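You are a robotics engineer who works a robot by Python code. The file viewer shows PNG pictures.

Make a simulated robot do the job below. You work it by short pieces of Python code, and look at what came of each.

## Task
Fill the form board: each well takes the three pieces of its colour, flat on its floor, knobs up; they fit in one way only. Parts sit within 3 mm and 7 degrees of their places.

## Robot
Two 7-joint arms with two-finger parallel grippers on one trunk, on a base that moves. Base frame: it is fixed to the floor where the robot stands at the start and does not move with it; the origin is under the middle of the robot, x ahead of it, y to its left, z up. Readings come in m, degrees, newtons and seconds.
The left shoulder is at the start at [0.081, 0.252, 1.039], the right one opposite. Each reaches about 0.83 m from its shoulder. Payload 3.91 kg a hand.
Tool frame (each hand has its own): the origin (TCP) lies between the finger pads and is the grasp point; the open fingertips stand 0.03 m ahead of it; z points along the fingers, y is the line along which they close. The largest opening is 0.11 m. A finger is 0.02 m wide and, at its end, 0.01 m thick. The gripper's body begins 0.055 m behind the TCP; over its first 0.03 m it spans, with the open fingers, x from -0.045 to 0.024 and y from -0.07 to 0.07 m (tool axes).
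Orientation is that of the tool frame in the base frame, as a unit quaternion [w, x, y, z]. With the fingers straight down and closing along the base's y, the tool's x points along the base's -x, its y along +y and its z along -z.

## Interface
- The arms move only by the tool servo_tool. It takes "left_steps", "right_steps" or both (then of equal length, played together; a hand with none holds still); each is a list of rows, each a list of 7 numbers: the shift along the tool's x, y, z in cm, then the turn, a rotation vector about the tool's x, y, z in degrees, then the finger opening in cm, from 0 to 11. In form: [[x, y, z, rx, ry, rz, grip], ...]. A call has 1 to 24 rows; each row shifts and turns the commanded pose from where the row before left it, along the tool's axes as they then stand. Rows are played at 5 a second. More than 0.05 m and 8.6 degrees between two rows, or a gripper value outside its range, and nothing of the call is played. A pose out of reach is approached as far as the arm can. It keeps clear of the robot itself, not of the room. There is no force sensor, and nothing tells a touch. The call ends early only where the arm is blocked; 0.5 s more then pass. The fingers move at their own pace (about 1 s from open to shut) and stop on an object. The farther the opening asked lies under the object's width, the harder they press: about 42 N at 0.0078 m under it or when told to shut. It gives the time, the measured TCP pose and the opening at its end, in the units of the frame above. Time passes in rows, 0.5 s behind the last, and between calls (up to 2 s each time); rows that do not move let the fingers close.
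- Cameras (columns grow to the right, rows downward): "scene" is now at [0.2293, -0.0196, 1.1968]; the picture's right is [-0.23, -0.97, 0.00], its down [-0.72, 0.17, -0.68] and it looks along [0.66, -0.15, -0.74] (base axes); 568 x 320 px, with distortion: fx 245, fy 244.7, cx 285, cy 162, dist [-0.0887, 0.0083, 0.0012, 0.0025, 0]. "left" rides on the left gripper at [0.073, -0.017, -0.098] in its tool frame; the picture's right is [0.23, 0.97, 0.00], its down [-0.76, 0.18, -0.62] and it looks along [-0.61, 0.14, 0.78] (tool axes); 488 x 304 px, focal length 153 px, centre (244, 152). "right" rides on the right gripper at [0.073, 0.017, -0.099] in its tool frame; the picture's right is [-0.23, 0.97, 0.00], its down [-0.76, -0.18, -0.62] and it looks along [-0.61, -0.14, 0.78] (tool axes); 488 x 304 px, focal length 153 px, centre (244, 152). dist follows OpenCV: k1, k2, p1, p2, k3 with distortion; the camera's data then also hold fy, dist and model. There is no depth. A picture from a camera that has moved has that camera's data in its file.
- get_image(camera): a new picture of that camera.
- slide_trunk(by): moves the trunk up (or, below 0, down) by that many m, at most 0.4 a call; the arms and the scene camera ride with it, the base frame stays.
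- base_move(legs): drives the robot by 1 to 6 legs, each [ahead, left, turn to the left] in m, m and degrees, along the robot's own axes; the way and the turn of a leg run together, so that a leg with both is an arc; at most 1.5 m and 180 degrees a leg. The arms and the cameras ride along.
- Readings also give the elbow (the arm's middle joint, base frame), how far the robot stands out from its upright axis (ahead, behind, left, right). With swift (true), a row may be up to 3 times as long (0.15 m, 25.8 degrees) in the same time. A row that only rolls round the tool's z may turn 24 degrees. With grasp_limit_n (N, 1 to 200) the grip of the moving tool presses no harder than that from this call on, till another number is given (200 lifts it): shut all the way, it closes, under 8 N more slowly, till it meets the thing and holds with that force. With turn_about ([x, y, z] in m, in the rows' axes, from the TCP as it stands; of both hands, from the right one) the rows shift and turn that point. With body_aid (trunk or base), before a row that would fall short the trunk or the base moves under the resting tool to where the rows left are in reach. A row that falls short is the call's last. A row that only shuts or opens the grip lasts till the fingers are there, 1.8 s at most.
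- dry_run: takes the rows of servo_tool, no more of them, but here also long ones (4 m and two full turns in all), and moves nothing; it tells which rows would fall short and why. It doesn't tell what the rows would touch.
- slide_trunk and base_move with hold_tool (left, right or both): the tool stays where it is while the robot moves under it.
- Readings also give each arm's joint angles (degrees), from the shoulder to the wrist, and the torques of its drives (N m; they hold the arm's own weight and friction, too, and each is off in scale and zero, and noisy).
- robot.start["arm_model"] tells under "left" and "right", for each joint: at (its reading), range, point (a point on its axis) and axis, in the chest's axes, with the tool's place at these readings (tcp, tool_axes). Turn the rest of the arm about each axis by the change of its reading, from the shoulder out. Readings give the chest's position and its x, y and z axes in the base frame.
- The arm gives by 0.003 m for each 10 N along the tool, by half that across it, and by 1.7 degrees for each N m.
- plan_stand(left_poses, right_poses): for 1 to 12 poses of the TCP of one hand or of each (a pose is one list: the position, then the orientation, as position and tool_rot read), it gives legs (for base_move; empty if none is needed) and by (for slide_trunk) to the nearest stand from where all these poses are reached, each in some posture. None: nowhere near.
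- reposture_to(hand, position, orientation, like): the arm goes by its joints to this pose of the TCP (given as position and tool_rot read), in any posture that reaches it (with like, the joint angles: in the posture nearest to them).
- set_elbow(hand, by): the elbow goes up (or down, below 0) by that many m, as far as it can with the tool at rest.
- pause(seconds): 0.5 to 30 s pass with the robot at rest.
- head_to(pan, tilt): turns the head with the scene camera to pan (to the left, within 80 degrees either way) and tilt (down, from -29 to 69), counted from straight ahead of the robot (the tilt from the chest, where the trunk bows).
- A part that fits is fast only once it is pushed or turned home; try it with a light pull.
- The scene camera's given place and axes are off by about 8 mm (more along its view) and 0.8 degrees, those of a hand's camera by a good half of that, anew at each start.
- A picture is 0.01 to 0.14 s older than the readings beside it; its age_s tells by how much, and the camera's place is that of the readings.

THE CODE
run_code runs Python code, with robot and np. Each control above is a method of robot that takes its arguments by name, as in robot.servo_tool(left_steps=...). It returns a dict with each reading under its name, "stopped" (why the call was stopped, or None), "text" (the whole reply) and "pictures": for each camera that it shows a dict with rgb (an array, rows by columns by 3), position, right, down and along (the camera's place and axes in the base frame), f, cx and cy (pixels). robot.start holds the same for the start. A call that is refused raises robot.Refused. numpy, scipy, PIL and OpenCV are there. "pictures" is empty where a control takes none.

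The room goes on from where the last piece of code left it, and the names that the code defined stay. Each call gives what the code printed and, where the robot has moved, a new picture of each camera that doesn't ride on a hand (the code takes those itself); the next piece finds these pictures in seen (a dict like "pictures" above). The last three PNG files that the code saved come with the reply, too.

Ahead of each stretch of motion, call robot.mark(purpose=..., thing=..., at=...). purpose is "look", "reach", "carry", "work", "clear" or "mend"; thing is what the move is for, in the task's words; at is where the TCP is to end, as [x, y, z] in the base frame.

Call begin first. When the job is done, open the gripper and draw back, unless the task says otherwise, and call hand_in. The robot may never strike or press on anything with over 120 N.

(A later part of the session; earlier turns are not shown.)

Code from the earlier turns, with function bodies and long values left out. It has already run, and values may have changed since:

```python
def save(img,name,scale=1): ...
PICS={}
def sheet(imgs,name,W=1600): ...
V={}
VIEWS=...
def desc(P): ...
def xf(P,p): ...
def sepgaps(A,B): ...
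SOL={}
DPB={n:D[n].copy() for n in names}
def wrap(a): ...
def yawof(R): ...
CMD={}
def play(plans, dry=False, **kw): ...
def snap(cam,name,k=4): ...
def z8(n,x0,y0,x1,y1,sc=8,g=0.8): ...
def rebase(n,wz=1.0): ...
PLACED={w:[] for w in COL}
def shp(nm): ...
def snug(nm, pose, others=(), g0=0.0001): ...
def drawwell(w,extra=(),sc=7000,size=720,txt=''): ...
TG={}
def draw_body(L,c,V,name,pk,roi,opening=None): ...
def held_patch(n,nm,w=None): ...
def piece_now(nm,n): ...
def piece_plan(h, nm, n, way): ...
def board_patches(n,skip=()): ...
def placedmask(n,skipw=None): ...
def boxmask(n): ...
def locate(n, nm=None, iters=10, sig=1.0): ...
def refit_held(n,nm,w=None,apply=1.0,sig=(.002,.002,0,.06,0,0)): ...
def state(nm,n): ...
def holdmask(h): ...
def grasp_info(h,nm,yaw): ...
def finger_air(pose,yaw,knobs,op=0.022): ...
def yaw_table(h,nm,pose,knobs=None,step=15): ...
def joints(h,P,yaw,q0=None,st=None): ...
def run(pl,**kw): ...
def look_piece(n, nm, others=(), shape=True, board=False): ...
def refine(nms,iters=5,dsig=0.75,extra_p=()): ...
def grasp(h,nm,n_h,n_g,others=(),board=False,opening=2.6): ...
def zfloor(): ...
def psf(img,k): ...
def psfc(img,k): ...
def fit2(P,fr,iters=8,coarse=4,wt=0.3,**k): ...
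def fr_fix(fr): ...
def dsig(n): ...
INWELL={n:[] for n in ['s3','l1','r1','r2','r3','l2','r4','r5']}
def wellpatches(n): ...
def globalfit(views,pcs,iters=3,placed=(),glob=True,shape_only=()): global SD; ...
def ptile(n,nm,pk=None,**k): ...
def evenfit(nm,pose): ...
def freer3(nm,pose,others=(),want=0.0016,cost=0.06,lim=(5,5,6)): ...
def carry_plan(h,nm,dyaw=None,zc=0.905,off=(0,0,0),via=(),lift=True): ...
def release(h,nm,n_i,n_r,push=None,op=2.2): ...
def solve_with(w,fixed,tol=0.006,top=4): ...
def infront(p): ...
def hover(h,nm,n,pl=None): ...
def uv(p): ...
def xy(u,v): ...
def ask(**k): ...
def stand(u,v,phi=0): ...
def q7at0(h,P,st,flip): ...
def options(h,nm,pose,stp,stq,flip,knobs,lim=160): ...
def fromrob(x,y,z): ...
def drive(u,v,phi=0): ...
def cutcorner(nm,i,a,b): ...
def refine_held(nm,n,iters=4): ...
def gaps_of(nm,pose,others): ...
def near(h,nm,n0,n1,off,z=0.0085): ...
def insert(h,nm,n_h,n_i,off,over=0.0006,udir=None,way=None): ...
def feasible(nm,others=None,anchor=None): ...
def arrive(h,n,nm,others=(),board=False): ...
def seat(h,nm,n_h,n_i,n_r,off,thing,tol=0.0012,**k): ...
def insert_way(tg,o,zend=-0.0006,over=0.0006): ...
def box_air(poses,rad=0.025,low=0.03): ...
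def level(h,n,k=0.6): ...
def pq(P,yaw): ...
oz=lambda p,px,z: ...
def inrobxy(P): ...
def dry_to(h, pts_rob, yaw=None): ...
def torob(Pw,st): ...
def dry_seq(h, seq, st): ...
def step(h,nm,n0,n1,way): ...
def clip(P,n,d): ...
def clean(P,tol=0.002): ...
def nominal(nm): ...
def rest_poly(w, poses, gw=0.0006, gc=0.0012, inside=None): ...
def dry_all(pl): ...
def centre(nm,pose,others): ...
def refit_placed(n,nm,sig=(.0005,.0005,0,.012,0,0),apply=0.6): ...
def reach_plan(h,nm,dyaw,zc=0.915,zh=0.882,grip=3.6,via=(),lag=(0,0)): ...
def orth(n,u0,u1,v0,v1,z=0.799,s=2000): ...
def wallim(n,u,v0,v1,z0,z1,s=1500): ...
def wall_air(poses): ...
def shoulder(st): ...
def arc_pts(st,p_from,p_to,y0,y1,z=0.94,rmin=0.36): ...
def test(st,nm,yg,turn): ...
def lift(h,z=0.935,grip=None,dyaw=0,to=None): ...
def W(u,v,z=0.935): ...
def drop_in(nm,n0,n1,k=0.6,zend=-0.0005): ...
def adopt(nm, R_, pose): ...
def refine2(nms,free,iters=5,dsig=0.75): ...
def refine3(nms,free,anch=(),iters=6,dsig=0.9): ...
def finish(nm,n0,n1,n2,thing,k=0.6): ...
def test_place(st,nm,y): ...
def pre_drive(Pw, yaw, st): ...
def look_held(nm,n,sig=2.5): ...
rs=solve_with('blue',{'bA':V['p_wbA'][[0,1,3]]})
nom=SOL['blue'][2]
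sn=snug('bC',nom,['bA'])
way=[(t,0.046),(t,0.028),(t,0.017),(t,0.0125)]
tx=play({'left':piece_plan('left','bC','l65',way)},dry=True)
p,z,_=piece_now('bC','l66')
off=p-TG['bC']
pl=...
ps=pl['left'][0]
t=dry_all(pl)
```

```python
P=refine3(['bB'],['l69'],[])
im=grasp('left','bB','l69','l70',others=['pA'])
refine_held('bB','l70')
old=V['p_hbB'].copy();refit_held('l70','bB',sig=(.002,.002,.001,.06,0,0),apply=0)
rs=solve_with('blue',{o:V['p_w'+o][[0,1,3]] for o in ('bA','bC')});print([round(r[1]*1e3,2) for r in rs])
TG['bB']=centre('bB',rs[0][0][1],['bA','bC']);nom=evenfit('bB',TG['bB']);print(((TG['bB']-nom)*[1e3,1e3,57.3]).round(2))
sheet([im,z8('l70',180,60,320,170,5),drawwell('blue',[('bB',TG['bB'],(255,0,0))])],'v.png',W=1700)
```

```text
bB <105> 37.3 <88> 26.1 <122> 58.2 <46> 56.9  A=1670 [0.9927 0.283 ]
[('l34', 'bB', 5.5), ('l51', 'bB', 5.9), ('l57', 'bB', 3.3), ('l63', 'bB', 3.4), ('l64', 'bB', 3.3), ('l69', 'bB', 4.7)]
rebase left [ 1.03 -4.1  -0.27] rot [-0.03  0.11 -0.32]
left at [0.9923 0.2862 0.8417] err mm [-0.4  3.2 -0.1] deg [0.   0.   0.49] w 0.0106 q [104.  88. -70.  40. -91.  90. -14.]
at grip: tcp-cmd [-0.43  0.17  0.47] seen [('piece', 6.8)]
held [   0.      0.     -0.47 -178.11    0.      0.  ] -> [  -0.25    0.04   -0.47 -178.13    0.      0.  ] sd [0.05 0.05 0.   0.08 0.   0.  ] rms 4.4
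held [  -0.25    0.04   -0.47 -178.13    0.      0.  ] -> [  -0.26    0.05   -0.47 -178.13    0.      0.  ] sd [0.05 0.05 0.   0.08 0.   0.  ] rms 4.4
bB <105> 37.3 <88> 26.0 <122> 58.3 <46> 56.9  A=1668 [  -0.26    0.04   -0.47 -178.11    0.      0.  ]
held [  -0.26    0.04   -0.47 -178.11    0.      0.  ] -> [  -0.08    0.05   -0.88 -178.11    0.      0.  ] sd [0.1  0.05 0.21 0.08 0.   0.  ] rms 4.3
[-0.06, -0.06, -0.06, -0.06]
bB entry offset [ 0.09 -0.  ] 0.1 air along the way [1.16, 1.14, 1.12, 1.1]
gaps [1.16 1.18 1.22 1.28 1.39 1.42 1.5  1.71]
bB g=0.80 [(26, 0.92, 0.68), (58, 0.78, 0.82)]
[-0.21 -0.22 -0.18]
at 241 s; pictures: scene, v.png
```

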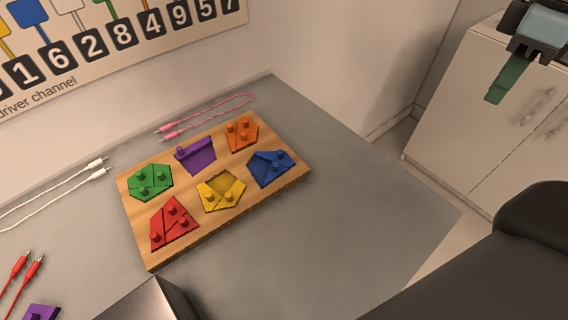

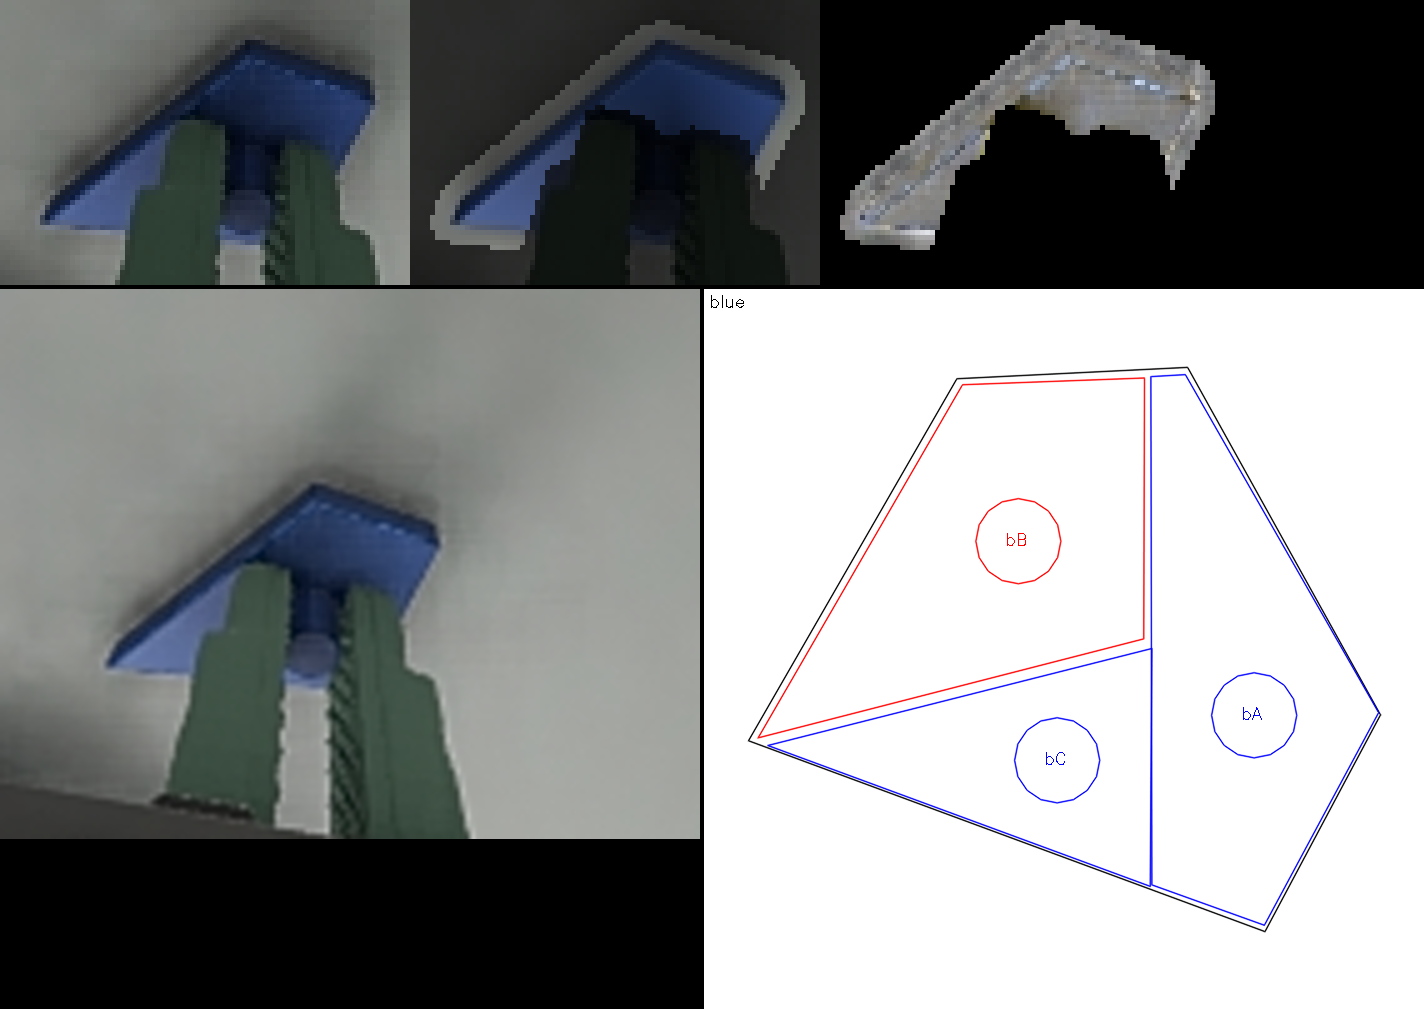

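```python
rebase('l70',wz=0.7);level('left','l70')
HOV=0.029
pl={'left':carry_plan('left','bB',off=np.array([0.0,-0.0035,0]),zc=0.92,via=[W(0.81,0.2,0.93),W(0.79,-0.10,0.93)])}
ps=pl['left'][0];print(len(ps),wall_air(ps),box_air(ps,rad=0.05,low=0.043),yawof(ps[-1][1]),finger_air(TG['bB'],yawof(ps[-1][1]),[V['p_w'+o][:2] for o in sum(PLACED.values(),[])]))
t=dry_all(pl);print(t)
if t.startswith('every'):
    robot.mark(purpose="carry",thing="blue piece",at=[float(TG['bB'][0]),float(TG['bB'][1]),0.853])
    P=hover('left','bB','l71',pl)
```

```text
rebase left [-0.43  0.17  0.47] rot [0.05 0.04 0.43]
28 (0.092, 0.351) 0.074 -172.41503690989933 0.01449700375405879
every row is in reach
24 rows
left at [ 0.6207 -0.5026  0.9238] err mm [-2.9  4.  -0.1] deg [ 0.13 -0.22 -0.41] w 0.0106 q [130.   9. -83.  92. -84.  98. 127.]
4 rows
left at [ 0.5741 -0.5762  0.8825] err mm [-3.9  5.7 -0.8] deg [ 0.01 -0.11 -0.48] w 0.0106 q [126.  -6. -87.  76. -88.  93. 125.]
l71 d [-1.81  1.55 -0.5   0.32 -0.05  0.05] sd [0.06 0.12 0.05 0.03 0.02 0.02] rms ['p5.0', 'o5.6', 'r4.8', 'y6.9', 'b5.2', 'b2.6']
held [  -0.26    0.04   -0.47 -178.11    0.      0.  ] -> [  -0.63   -0.13   -0.47 -177.9     0.      0.  ] sd [0.07 0.09 0.   0.14 0.   0.  ] rms 4.9
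bB from target mm [-3.2   0.84] deg -0.46 above floor 27.91 tilt [-0.14 -0.34] gaps [-1.93 -1.07 -0.84  1.8   1.88] tcp-cmd [-3.3   4.09 -1.09]
at 247 s; pictures: scene, v.png, b.png
```

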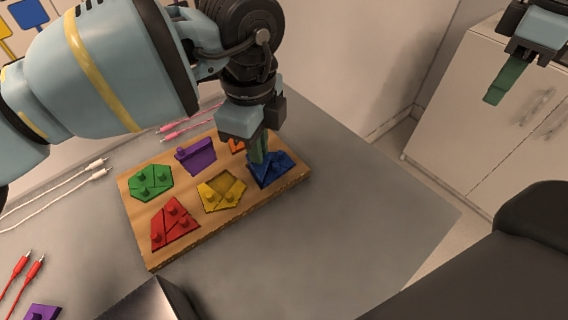

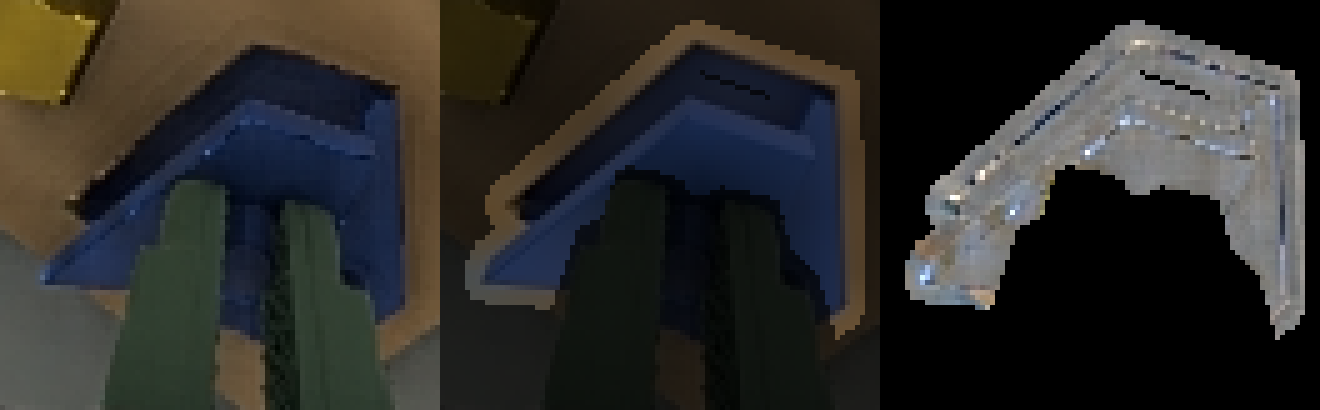

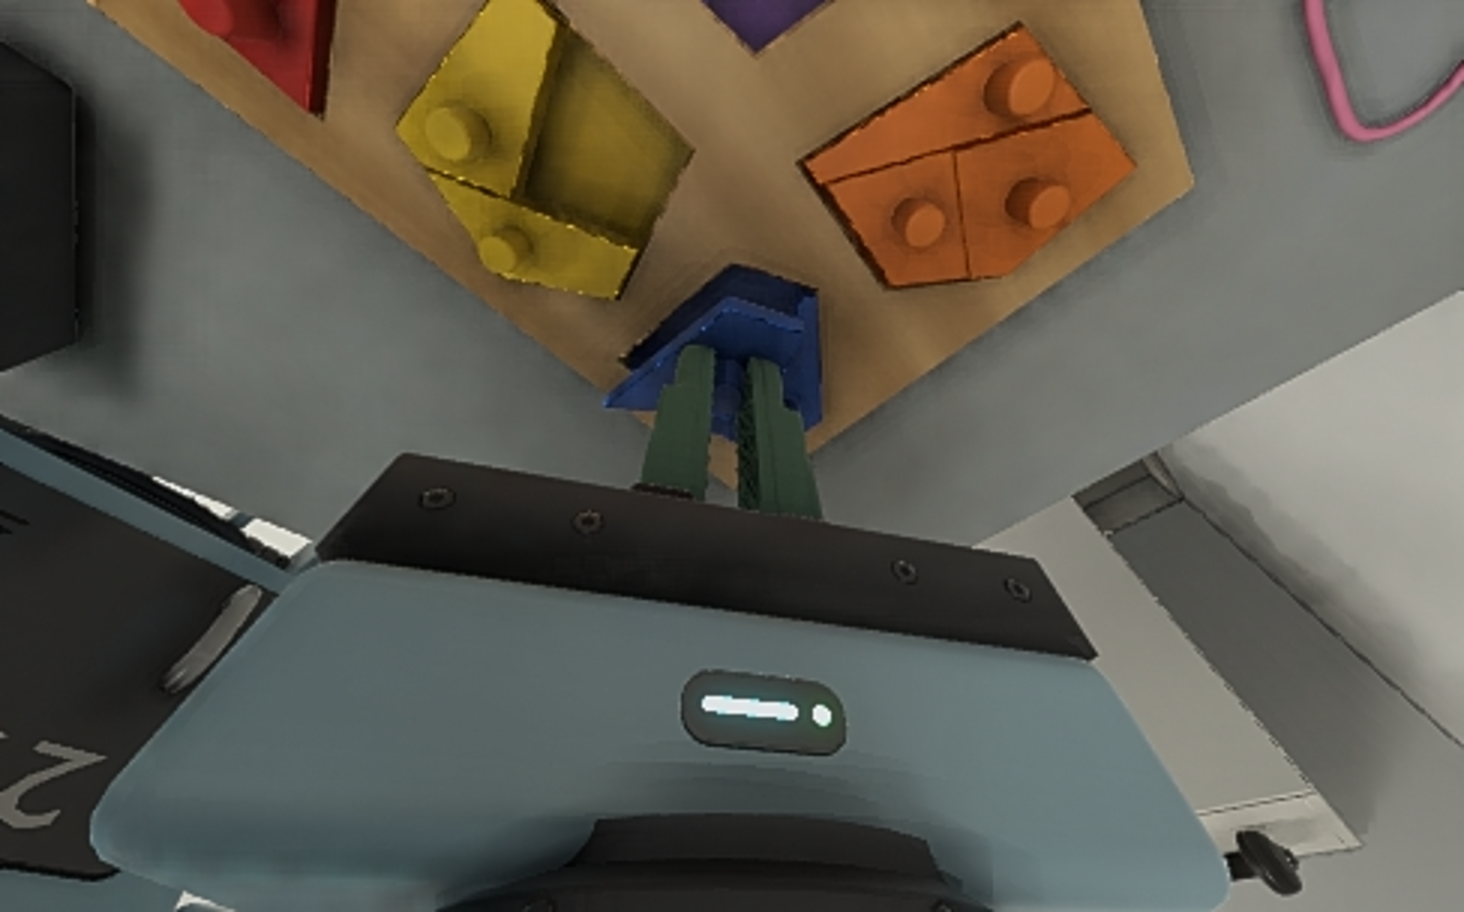

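```python
V['p_hbB'][:2]+=[-0.0001,-0.00005]
t=TG['bB'];step('left','bB','l71','l72',[(t,0.021),(t,0.015),(t,0.0115)])
```

```text
left at [ 0.5774 -0.5786  0.8663] err mm [-3.7  4.2 -0.6] deg [ 0.01 -0.11 -0.36] w 0.0106 q [125.  -6. -88.  75. -90.  92. 125.]
l72 d [ 0.66  0.26  0.04  0.2  -0.05  0.03] sd [0.06 0.1  0.04 0.03 0.02 0.02] rms ['p6.0', 'o5.8', 'r4.6', 'y6.2', 'b3.6', 'b2.6']
held [  -0.36   -0.01   -0.47 -178.11    0.      0.  ] -> [  -0.65   -0.15   -0.47 -177.8     0.      0.  ] sd [0.08 0.09 0.   0.15 0.   0.  ] rms 4.8
bB from target mm [0.75 0.53] deg 0.06 above floor 11.39 tilt [-0.13 -0.23] gaps [0.41 0.49 0.57 0.71 1.66] tcp-cmd [-2.54  4.7  -1.2 ]
at 248 s; pictures: scene, v.png
```

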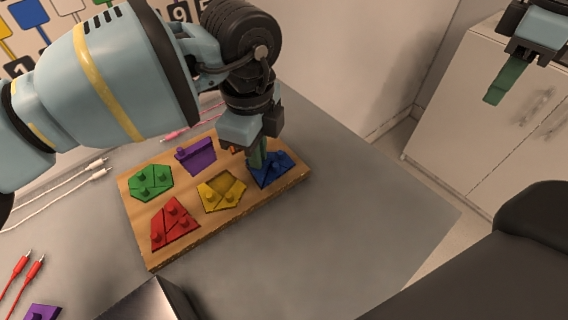

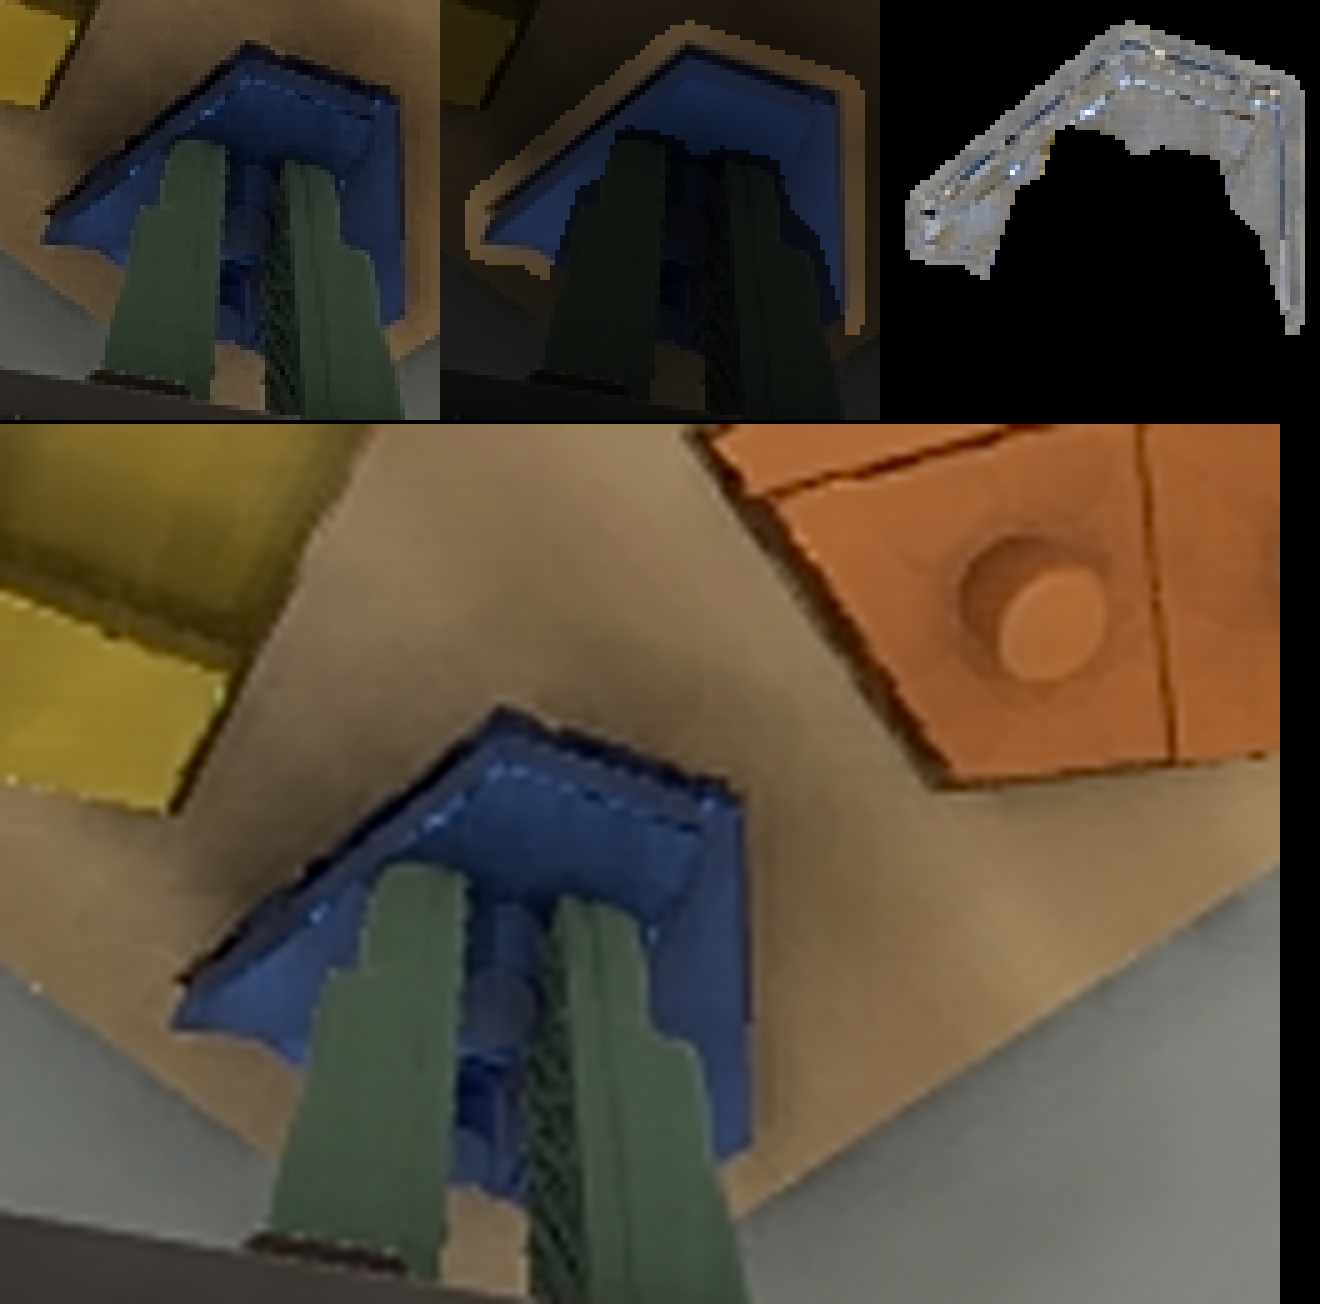

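```python
finish('bB','l72','l73','l74','blue piece',k=0.85)
```

```text
left at [ 0.5762 -0.5775  0.853 ] err mm [-4.3  5.8 -2. ] deg [ 0.01 -0.11 -0.43] w 0.0106 q [124.  -6. -89.  75. -90.  91. 125.]
l73 d [-0.6  -0.15  0.38  0.23 -0.04  0.07] sd [0.06 0.09 0.04 0.03 0.02 0.01] rms ['p6.5', 'o6.1', 'r4.8', 'y6.4', 'b3.8', 'b2.4']
held [  -0.36   -0.01   -0.47 -178.11    0.      0.  ] -> [  -0.62   -0.29   -0.47 -177.86    0.      0.  ] sd [0.08 0.09 0.   0.12 0.   0.  ] rms 4.8
bB from target mm [-0.43  0.28] deg 0.06 above floor -0.28 tilt [-0.06 -0.25] gaps [0.64 1.3  1.33 1.38 1.52] tcp-cmd [-3.03  4.88 -0.98]
left at [ 0.5761 -0.5774  0.8529] err mm [-4.4  5.9 -2.1] deg [ 0.    0.   -0.43] w 0.0215 q [124.  -6. -89.  75. -90.  91. 125.]
l74 d [-0.09 -0.17  0.07  0.19 -0.02  0.06] sd [0.06 0.09 0.04 0.03 0.02 0.02] rms ['p5.9', 'o5.6', 'r4.5', 'y6.2', 'b4.3', 'b2.3']
let go: moved [ 0.13 -0.14  0.    0.14  0.    0.  ] from target [-0.29  0.14] 0.2 gaps [0.75 1.32 1.4  1.43 1.46 1.48] tcp moved [-0.02  0.1  -0.05]
at 250 s; pictures: scene, v.png
```

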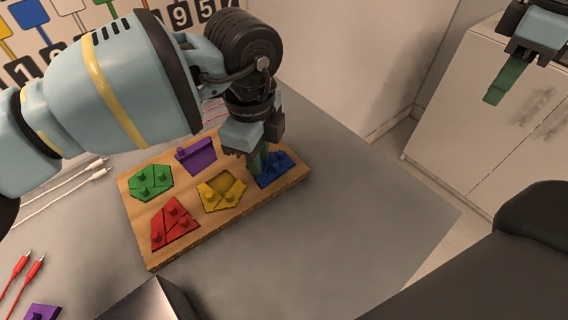

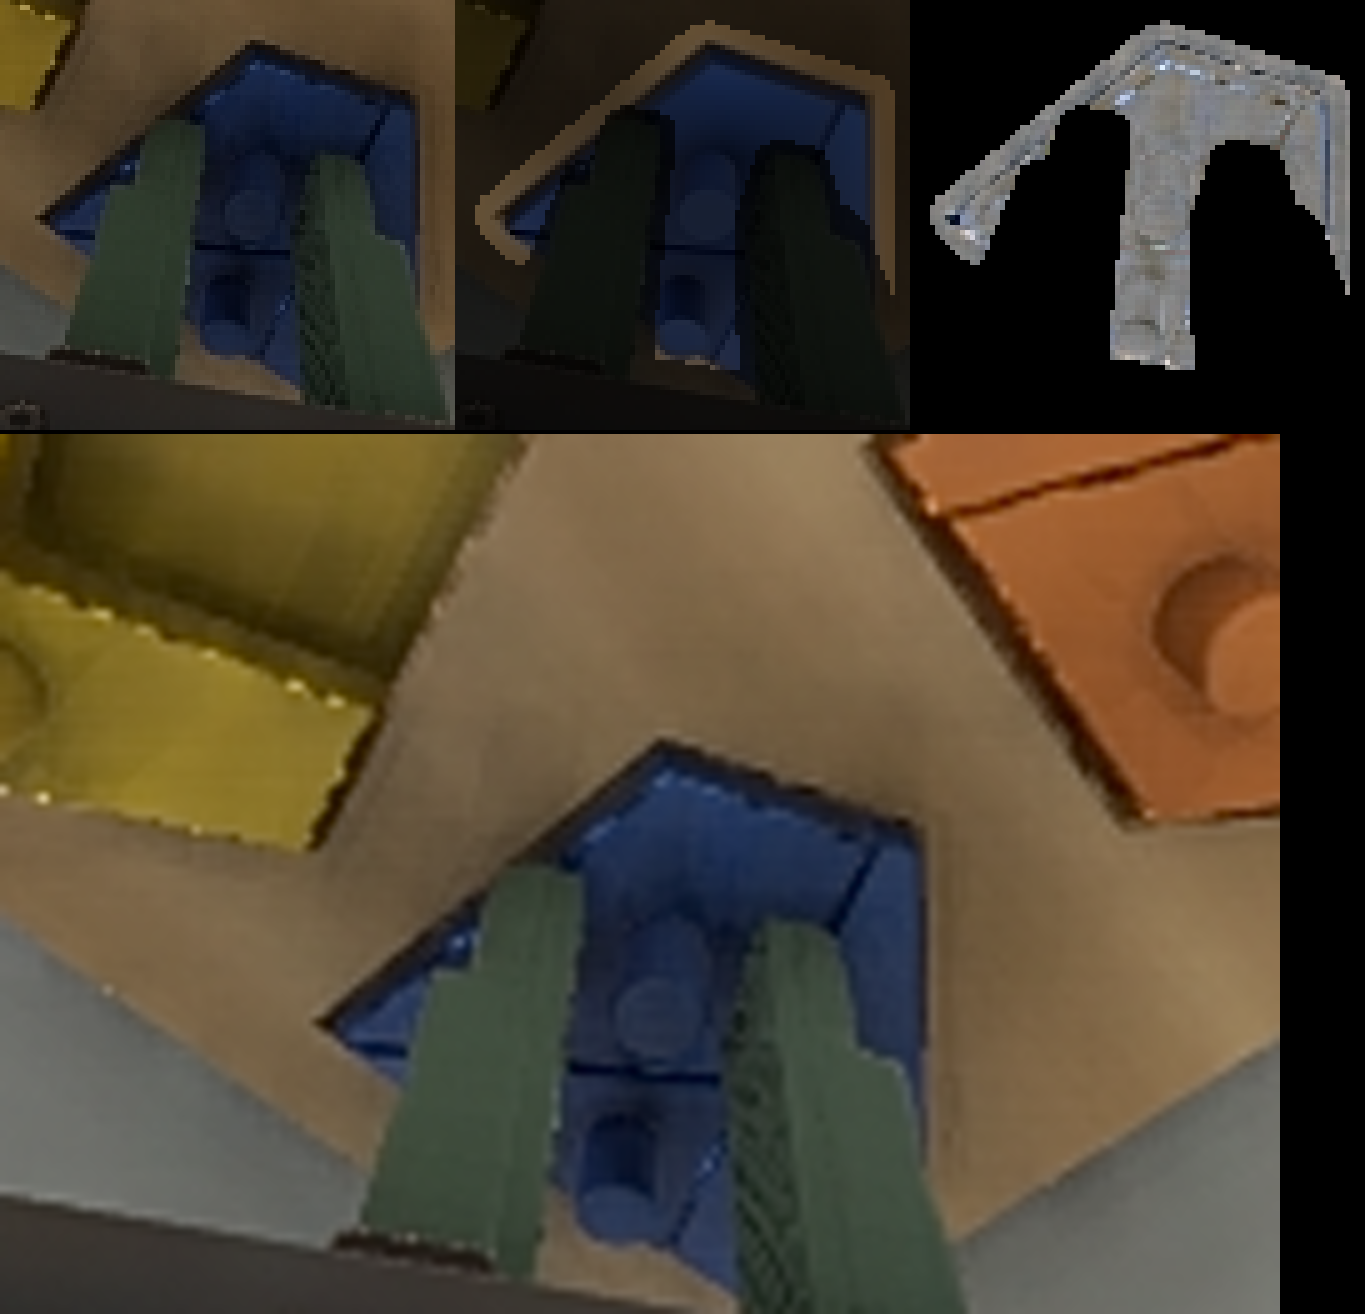

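```python
rebase('l74',wz=0.7);level('left','l74')
pl={'left':reach_plan('left','pA',dyaw=wrap(62-yawof(CMD['left'][1])),zc=0.925,via=[W(0.775,-0.10,0.935)],lag=(0.001,0.002))}
ps=pl['left'][0];print(len(ps),wall_air(ps),box_air(ps));t=dry_all(pl);print(t)
if t.startswith('every'):
    robot.mark(purpose="reach",thing="purple piece",at=[float(V['p_pA'][0]),float(V['p_pA'][1]),0.842])
    run(pl)
    P=arrive('left','l75','pA',board=True)
    sheet([p.view(4) for p in P if p.ok],'v.png',W=1800)
```

```text
rebase left [-3.05  4.98 -1.02] rot [ 0.21  0.04 -0.37]
18 (0.137, 0.934) 0.058
every row is in reach
18 rows
left at [ 0.721  -0.2077  0.8808] err mm [ 0.   0.5 -1.2] deg [-0.16  0.04  0.01] w 0.0357 q [114.  66. -73. 135. -87.  99. -13.]
l75 d [-0.39 -1.84 -0.4  -0.07  0.03  0.  ] rms [3.2]
at 254 s; pictures: scene, b.png, v.png
```

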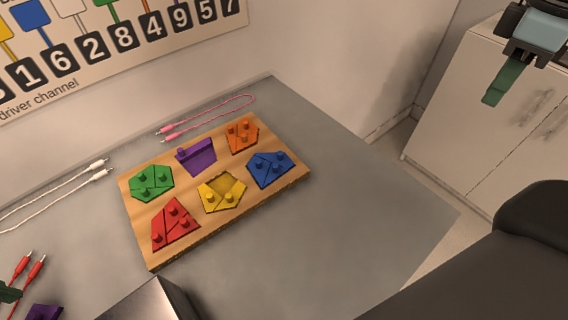

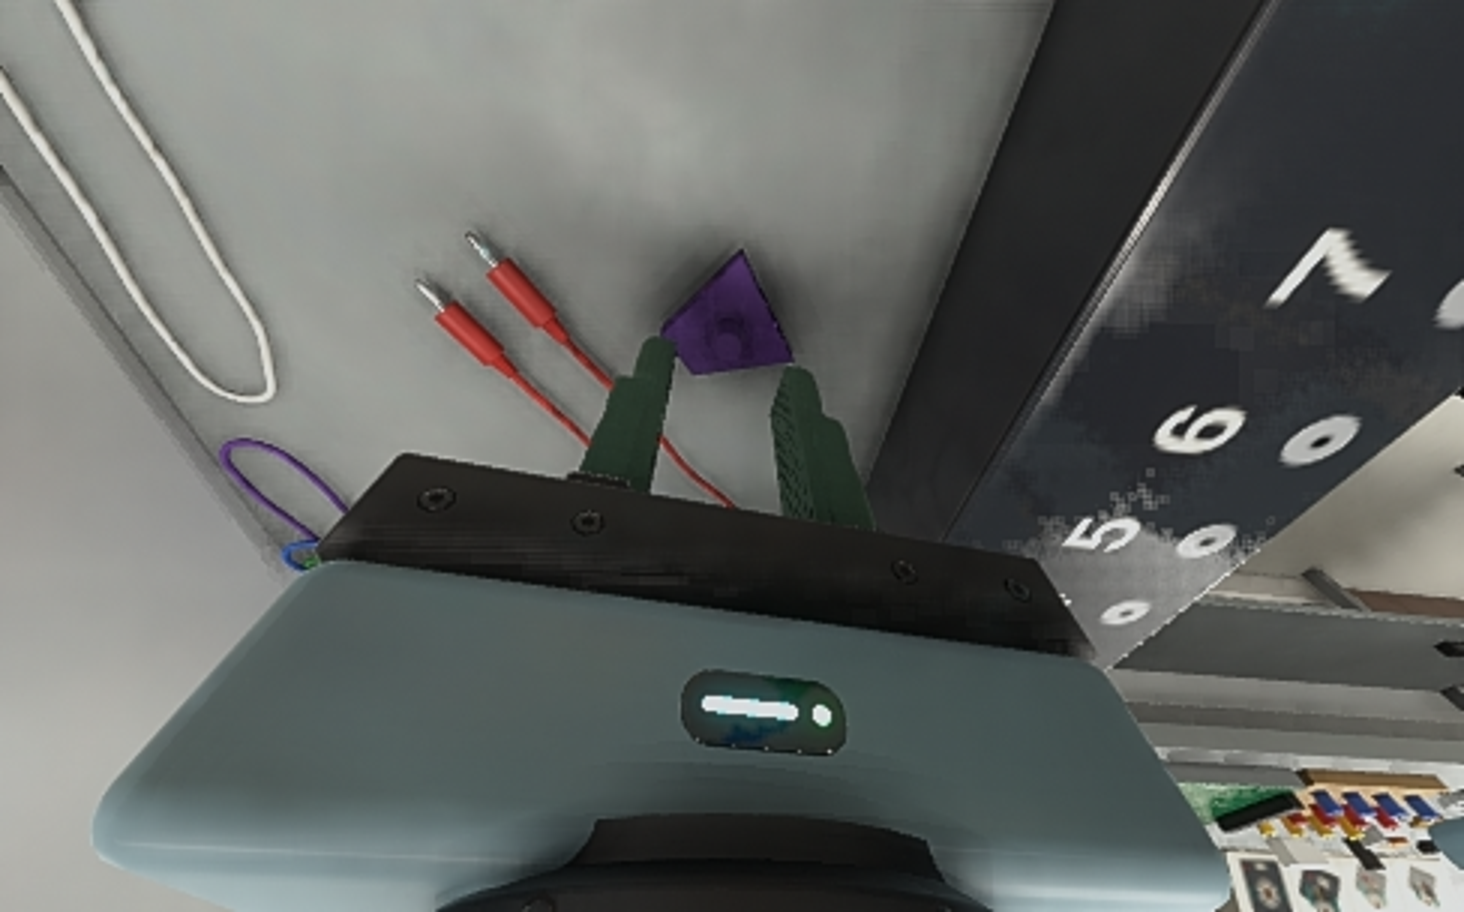

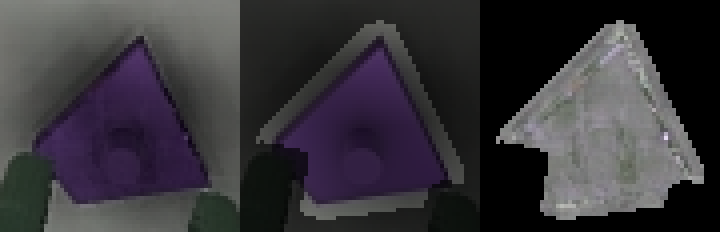

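```python
print(VIEWS['pA'],desc(V['s_pA']))
P=refine3(['pA'],['l75'],[])
im=grasp('left','pA','l75','l76')
refine_held('pA','l76')
refit_held('l76','pA',sig=(.002,.002,.001,.06,0,0),apply=0.5)
rs=solve_with('purple',{'pB':V['p_wpB'][[0,1,3]]});SOL['purple']=rs[0][0];print([round(r[1]*1e3,2) for r in rs])
nB=nominal('pB');print('pB from nominal',((V['p_wpB'][[0,1,3]]-nB)*[1e3,1e3,57.3]).round(2))
nom=evenfit('pA',SOL['purple'][0]);sn=snug('pA',nom,['pB'])
print('snug-nom',((sn-nom)*[1e3,1e3,57.3]).round(2),'gaps nom',(np.sort(gaps_of('pA',nom,['pB']))[:8]*1e3).round(2),'gaps snug',(np.sort(gaps_of('pA',sn,['pB']))[:8]*1e3).round(2))
nC=evenfit('pC',SOL['purple'][2])
print('nominal gaps A-B',(np.sort(sepgaps(xf(shp('pA'),nom),xf(shp('pB'),nB)))[:2]*1e3).round(2),'A-C',(np.sort(sepgaps(xf(shp('pA'),nom),xf(shp('pC'),nC)))[:2]*1e3).round(2),'C-B',(np.sort(sepgaps(xf(shp('pC'),nC),xf(shp('pB'),nB)))[:2]*1e3).round(2))
sheet([im,z8('l76',180,60,320,170,5),drawwell('purple',[('pA',nom,(255,150,0)),('pA',sn,(255,0,0)),('pC',nC,(0,150,0))])],'v.png',W=1700)
```

```text
['s6', 'l2', 'l1', 's3', 'l11', 'l16', 'l75'] <71> 49.1 <75> 45.7 <99> 23.2 <115> 44.1  A=1549
pA <71> 49.1 <75> 45.7 <99> 23.1 <115> 44.0  A=1546 [ 0.72   -0.2102]
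[('s6', 'pA', 3.6), ('l2', 'pA', 3.8), ('l1', 'pA', 3.7), ('s3', 'pA', 3.3), ('l11', 'pA', 6.3), ('l16', 'pA', 7.7), ('l75', 'pA', 3.1)]
rebase left [-0.94 -2.27 -0.97] rot [-0.23  0.04  0.06]
left at [ 0.7198 -0.2084  0.8418] err mm [-0.2  1.8  0. ] deg [ 0.06 -0.1  -0.05] w 0.0109 q [110.  67. -77. 135. -93.  94. -14.]
at grip: tcp-cmd [-0.   -0.    0.31] seen []
held [  0.     0.    -0.31 -62.03   0.     0.  ] -> [ -0.52  -0.1   -0.31 -63.6    0.     0.  ] sd [0.07 0.06 0.   0.16 0.   0.  ] rms 3.8
held [ -0.52  -0.1   -0.31 -63.6    0.     0.  ] -> [ -0.53  -0.11  -0.31 -63.66   0.     0.  ] sd [0.07 0.07 0.   0.17 0.   0.  ] rms 3.8
pA <71> 49.1 <75> 45.5 <100> 23.2 <114> 44.1  A=1545 [ -0.53  -0.14  -0.31 -63.7    0.     0.  ]
held [ -0.53  -0.14  -0.31 -63.7    0.     0.  ] -> [ -0.35  -0.11  -0.84 -63.74   0.     0.  ] sd [0.18 0.07 0.5  0.17 0.   0.  ] rms 3.8
[-0.3, -0.3, -0.3, -0.3]
pB g=0.38 [(18, -0.0, 0.77), (78, 0.41, 0.36), (19, 0.35, 0.42)]
pB from nominal [ 0.84  0.46 -0.2 ]
pA g=0.80 [(23, 0.86, 0.74), (44, 0.78, 0.82)]
snug-nom [ 1.09 -2.18 -0.04] gaps nom [ 1.04  1.08  1.12  1.16  1.86  1.99 19.47 20.4 ] gaps snug [ 0.1   0.1   0.1   0.24  2.63  2.77 17.59 17.68]
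pC g=0.80 [(47, 0.76, 0.84), (29, 0.91, 0.69)]
nominal gaps A-B [1.1  1.14] A-C [0.54 0.55] C-B [0.78 0.98]
at 257 s; pictures: scene, v.png
```

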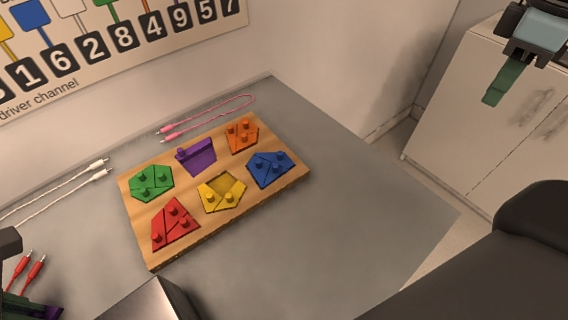

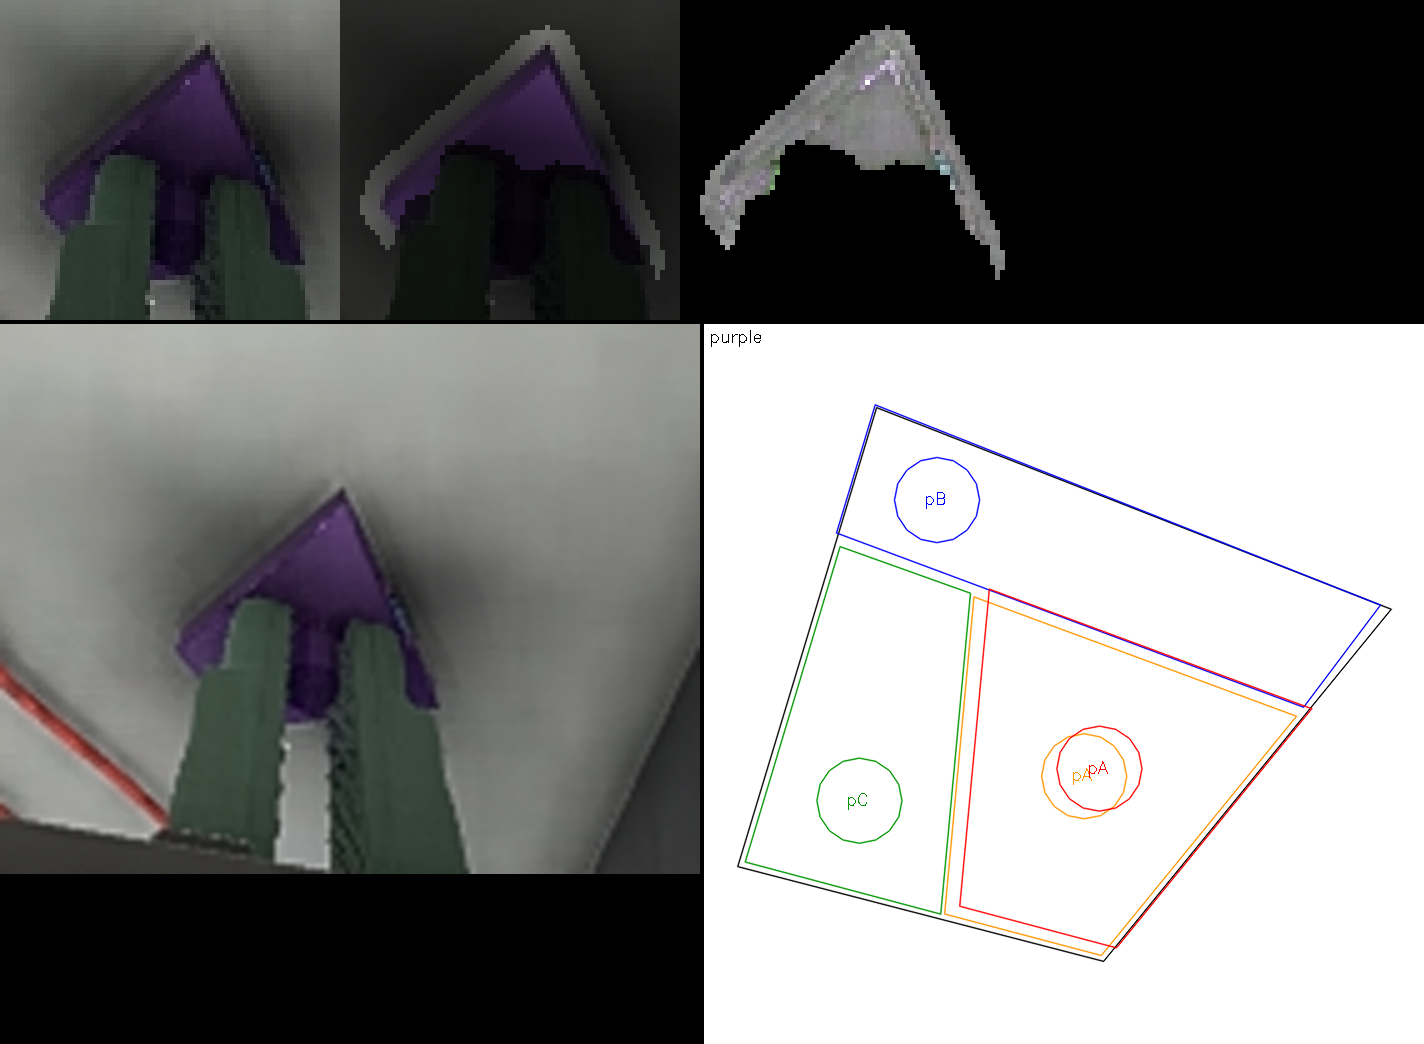

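```python
TG['pA']=nom+[0.0001,-0.00125,0];print((np.sort(gaps_of('pA',TG['pA'],['pB']))[:8]*1e3).round(2))
off=freer3('pA',TG['pA'],['pB'])
rebase('l76',wz=0.7);level('left','l76')
HOV=0.028
pl={'left':carry_plan('left','pA',dyaw=146,off=off+[0.0,-0.002,0],zc=0.93,via=[W(0.80,-0.06,0.935)])}
ps=pl['left'][0];print(len(ps),wall_air(ps),box_air(ps,rad=0.04,low=0.043),yawof(ps[-1][1]),finger_air(TG['pA'],yawof(ps[-1][1]),[V['p_w'+o][:2] for o in sum(PLACED.values(),[])]))
t=dry_all(pl);print(t)
if t.startswith('every'):
    robot.mark(purpose="carry",thing="purple piece",at=[float(TG['pA'][0]),float(TG['pA'][1]),0.853])
    P=hover('left','pA','l77',pl)
```

```text
[ 0.18  0.21  1.33  1.45  1.52  1.57 18.82 18.93]
pA entry offset [0.51 1.75] -0.1 air along the way [1.49, 1.19, 0.69, 0.18]
rebase left [-0.   -0.    0.31] rot [-0.   -0.12 -0.03]
21 (0.079, 0.936) 0.038 -149.77767890584596 0.028722276068354556
every row is in reach
21 rows
left at [ 0.6861 -0.5532  0.8834] err mm [1.7 1.8 1. ] deg [-0.17  0.19 -0.09] w 0.0109 q [125.   4. -86.  72. -90.  94. 134.]
l77 d [ 0.78  1.06  0.26  0.19  0.04 -0.1 ] sd [0.06 0.1  0.06 0.03 0.02 0.01] rms ['g7.7', 'p7.1', 'o5.1', 'r5.5', 'y7.2', 'b2.7']
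held [ -0.44  -0.12  -0.57 -63.72   0.     0.  ] -> [ -0.79  -0.18  -0.57 -63.45   0.     0.  ] sd [0.07 0.05 0.   0.2  0.   0.  ] rms 6.7
pA from target mm [1.31 1.99] deg -0.32 above floor 28.41 tilt [ 0.2  -0.02] gaps [0.8  0.94 2.17 2.42 2.44] tcp-cmd [0.95 2.22 0.41]
at 261 s; pictures: scene, v.png, b.png
```

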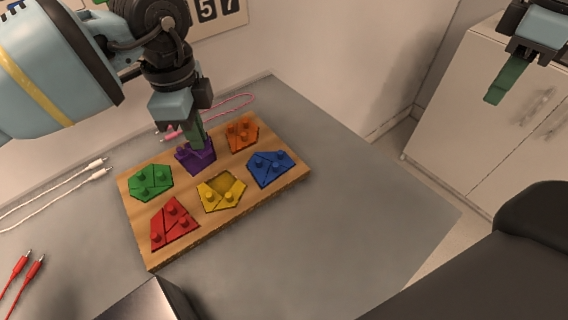

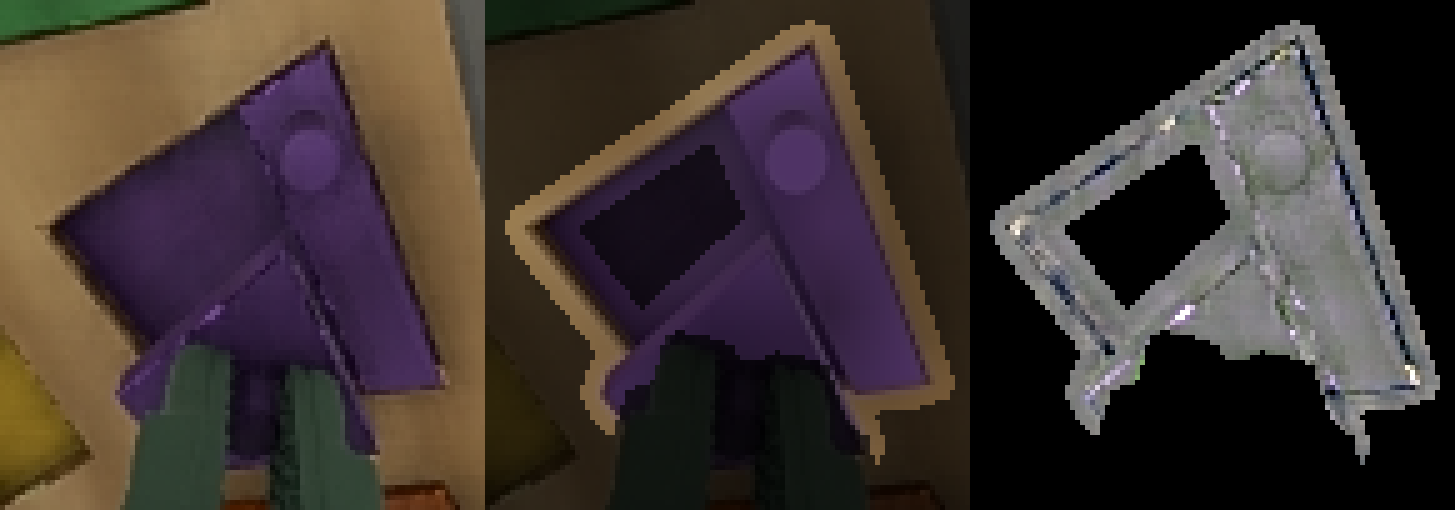

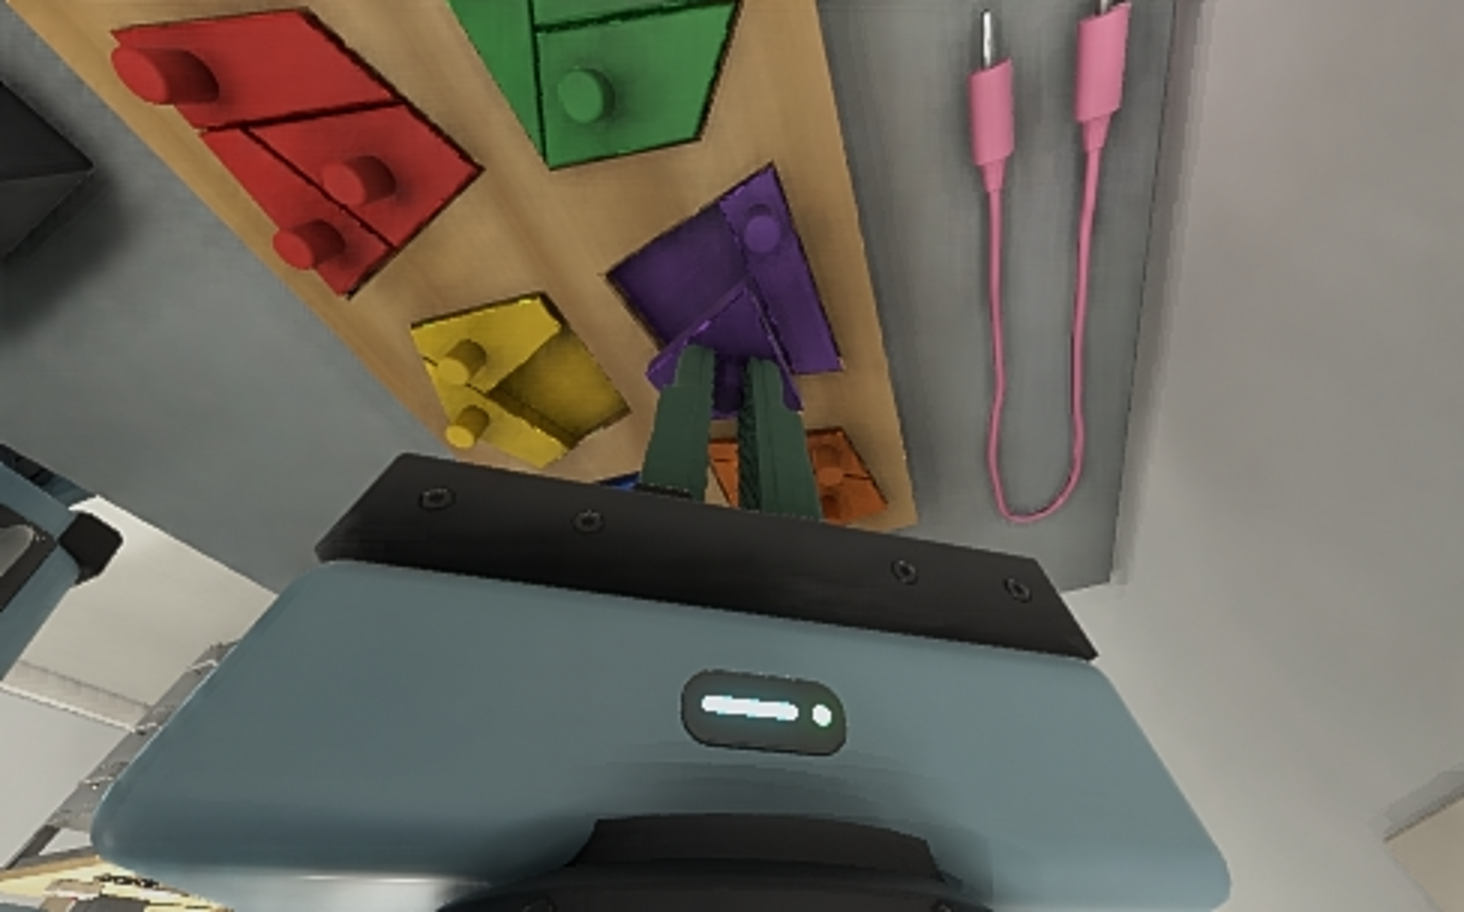

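```python
q=refit_placed('l77','pA')
t=TG['pA']+off;step('left','pA','l77','l78',[(t,0.021),(t,0.015),(t,0.012)])
```

```text
l77 d [ 0.72  1.15  0.31  0.17  0.02 -0.1 ] sd [0.06 0.1  0.06 0.03 0.02 0.01] rms ['g7.7', 'p7.1', 'o5.2', 'r5.5', 'y7.1', 'b2.7']
pB moved [0.17 0.08 0.   0.05 0.   0.  ] sd [0.09 0.1  0.   0.17 0.   0.  ]
left at [ 0.6848 -0.5535  0.8655] err mm [ 1.2  1.8 -0.4] deg [-0.17  0.19  0.2 ] w 0.0109 q [124.   4. -87.  73. -91.  93. 135.]
l78 d [ 0.31 -0.26 -0.52  0.16  0.02 -0.09] sd [0.06 0.09 0.06 0.03 0.02 0.01] rms ['g7.0', 'p6.3', 'o5.2', 'r5.1', 'y6.8', 'b2.8']
held [ -0.44  -0.12  -0.57 -63.72   0.     0.  ] -> [ -0.85  -0.17  -0.57 -63.31   0.     0.  ] sd [0.1  0.06 0.   0.23 0.   0.  ] rms 6.0
pA from target mm [0.64 1.87] deg 0.16 above floor 11.35 tilt [0.24 0.  ] gaps [1.35 1.59 1.63 1.68 1.99] tcp-cmd [ 1.11  2.38 -0.18]
at 262 s; pictures: scene, v.png
```

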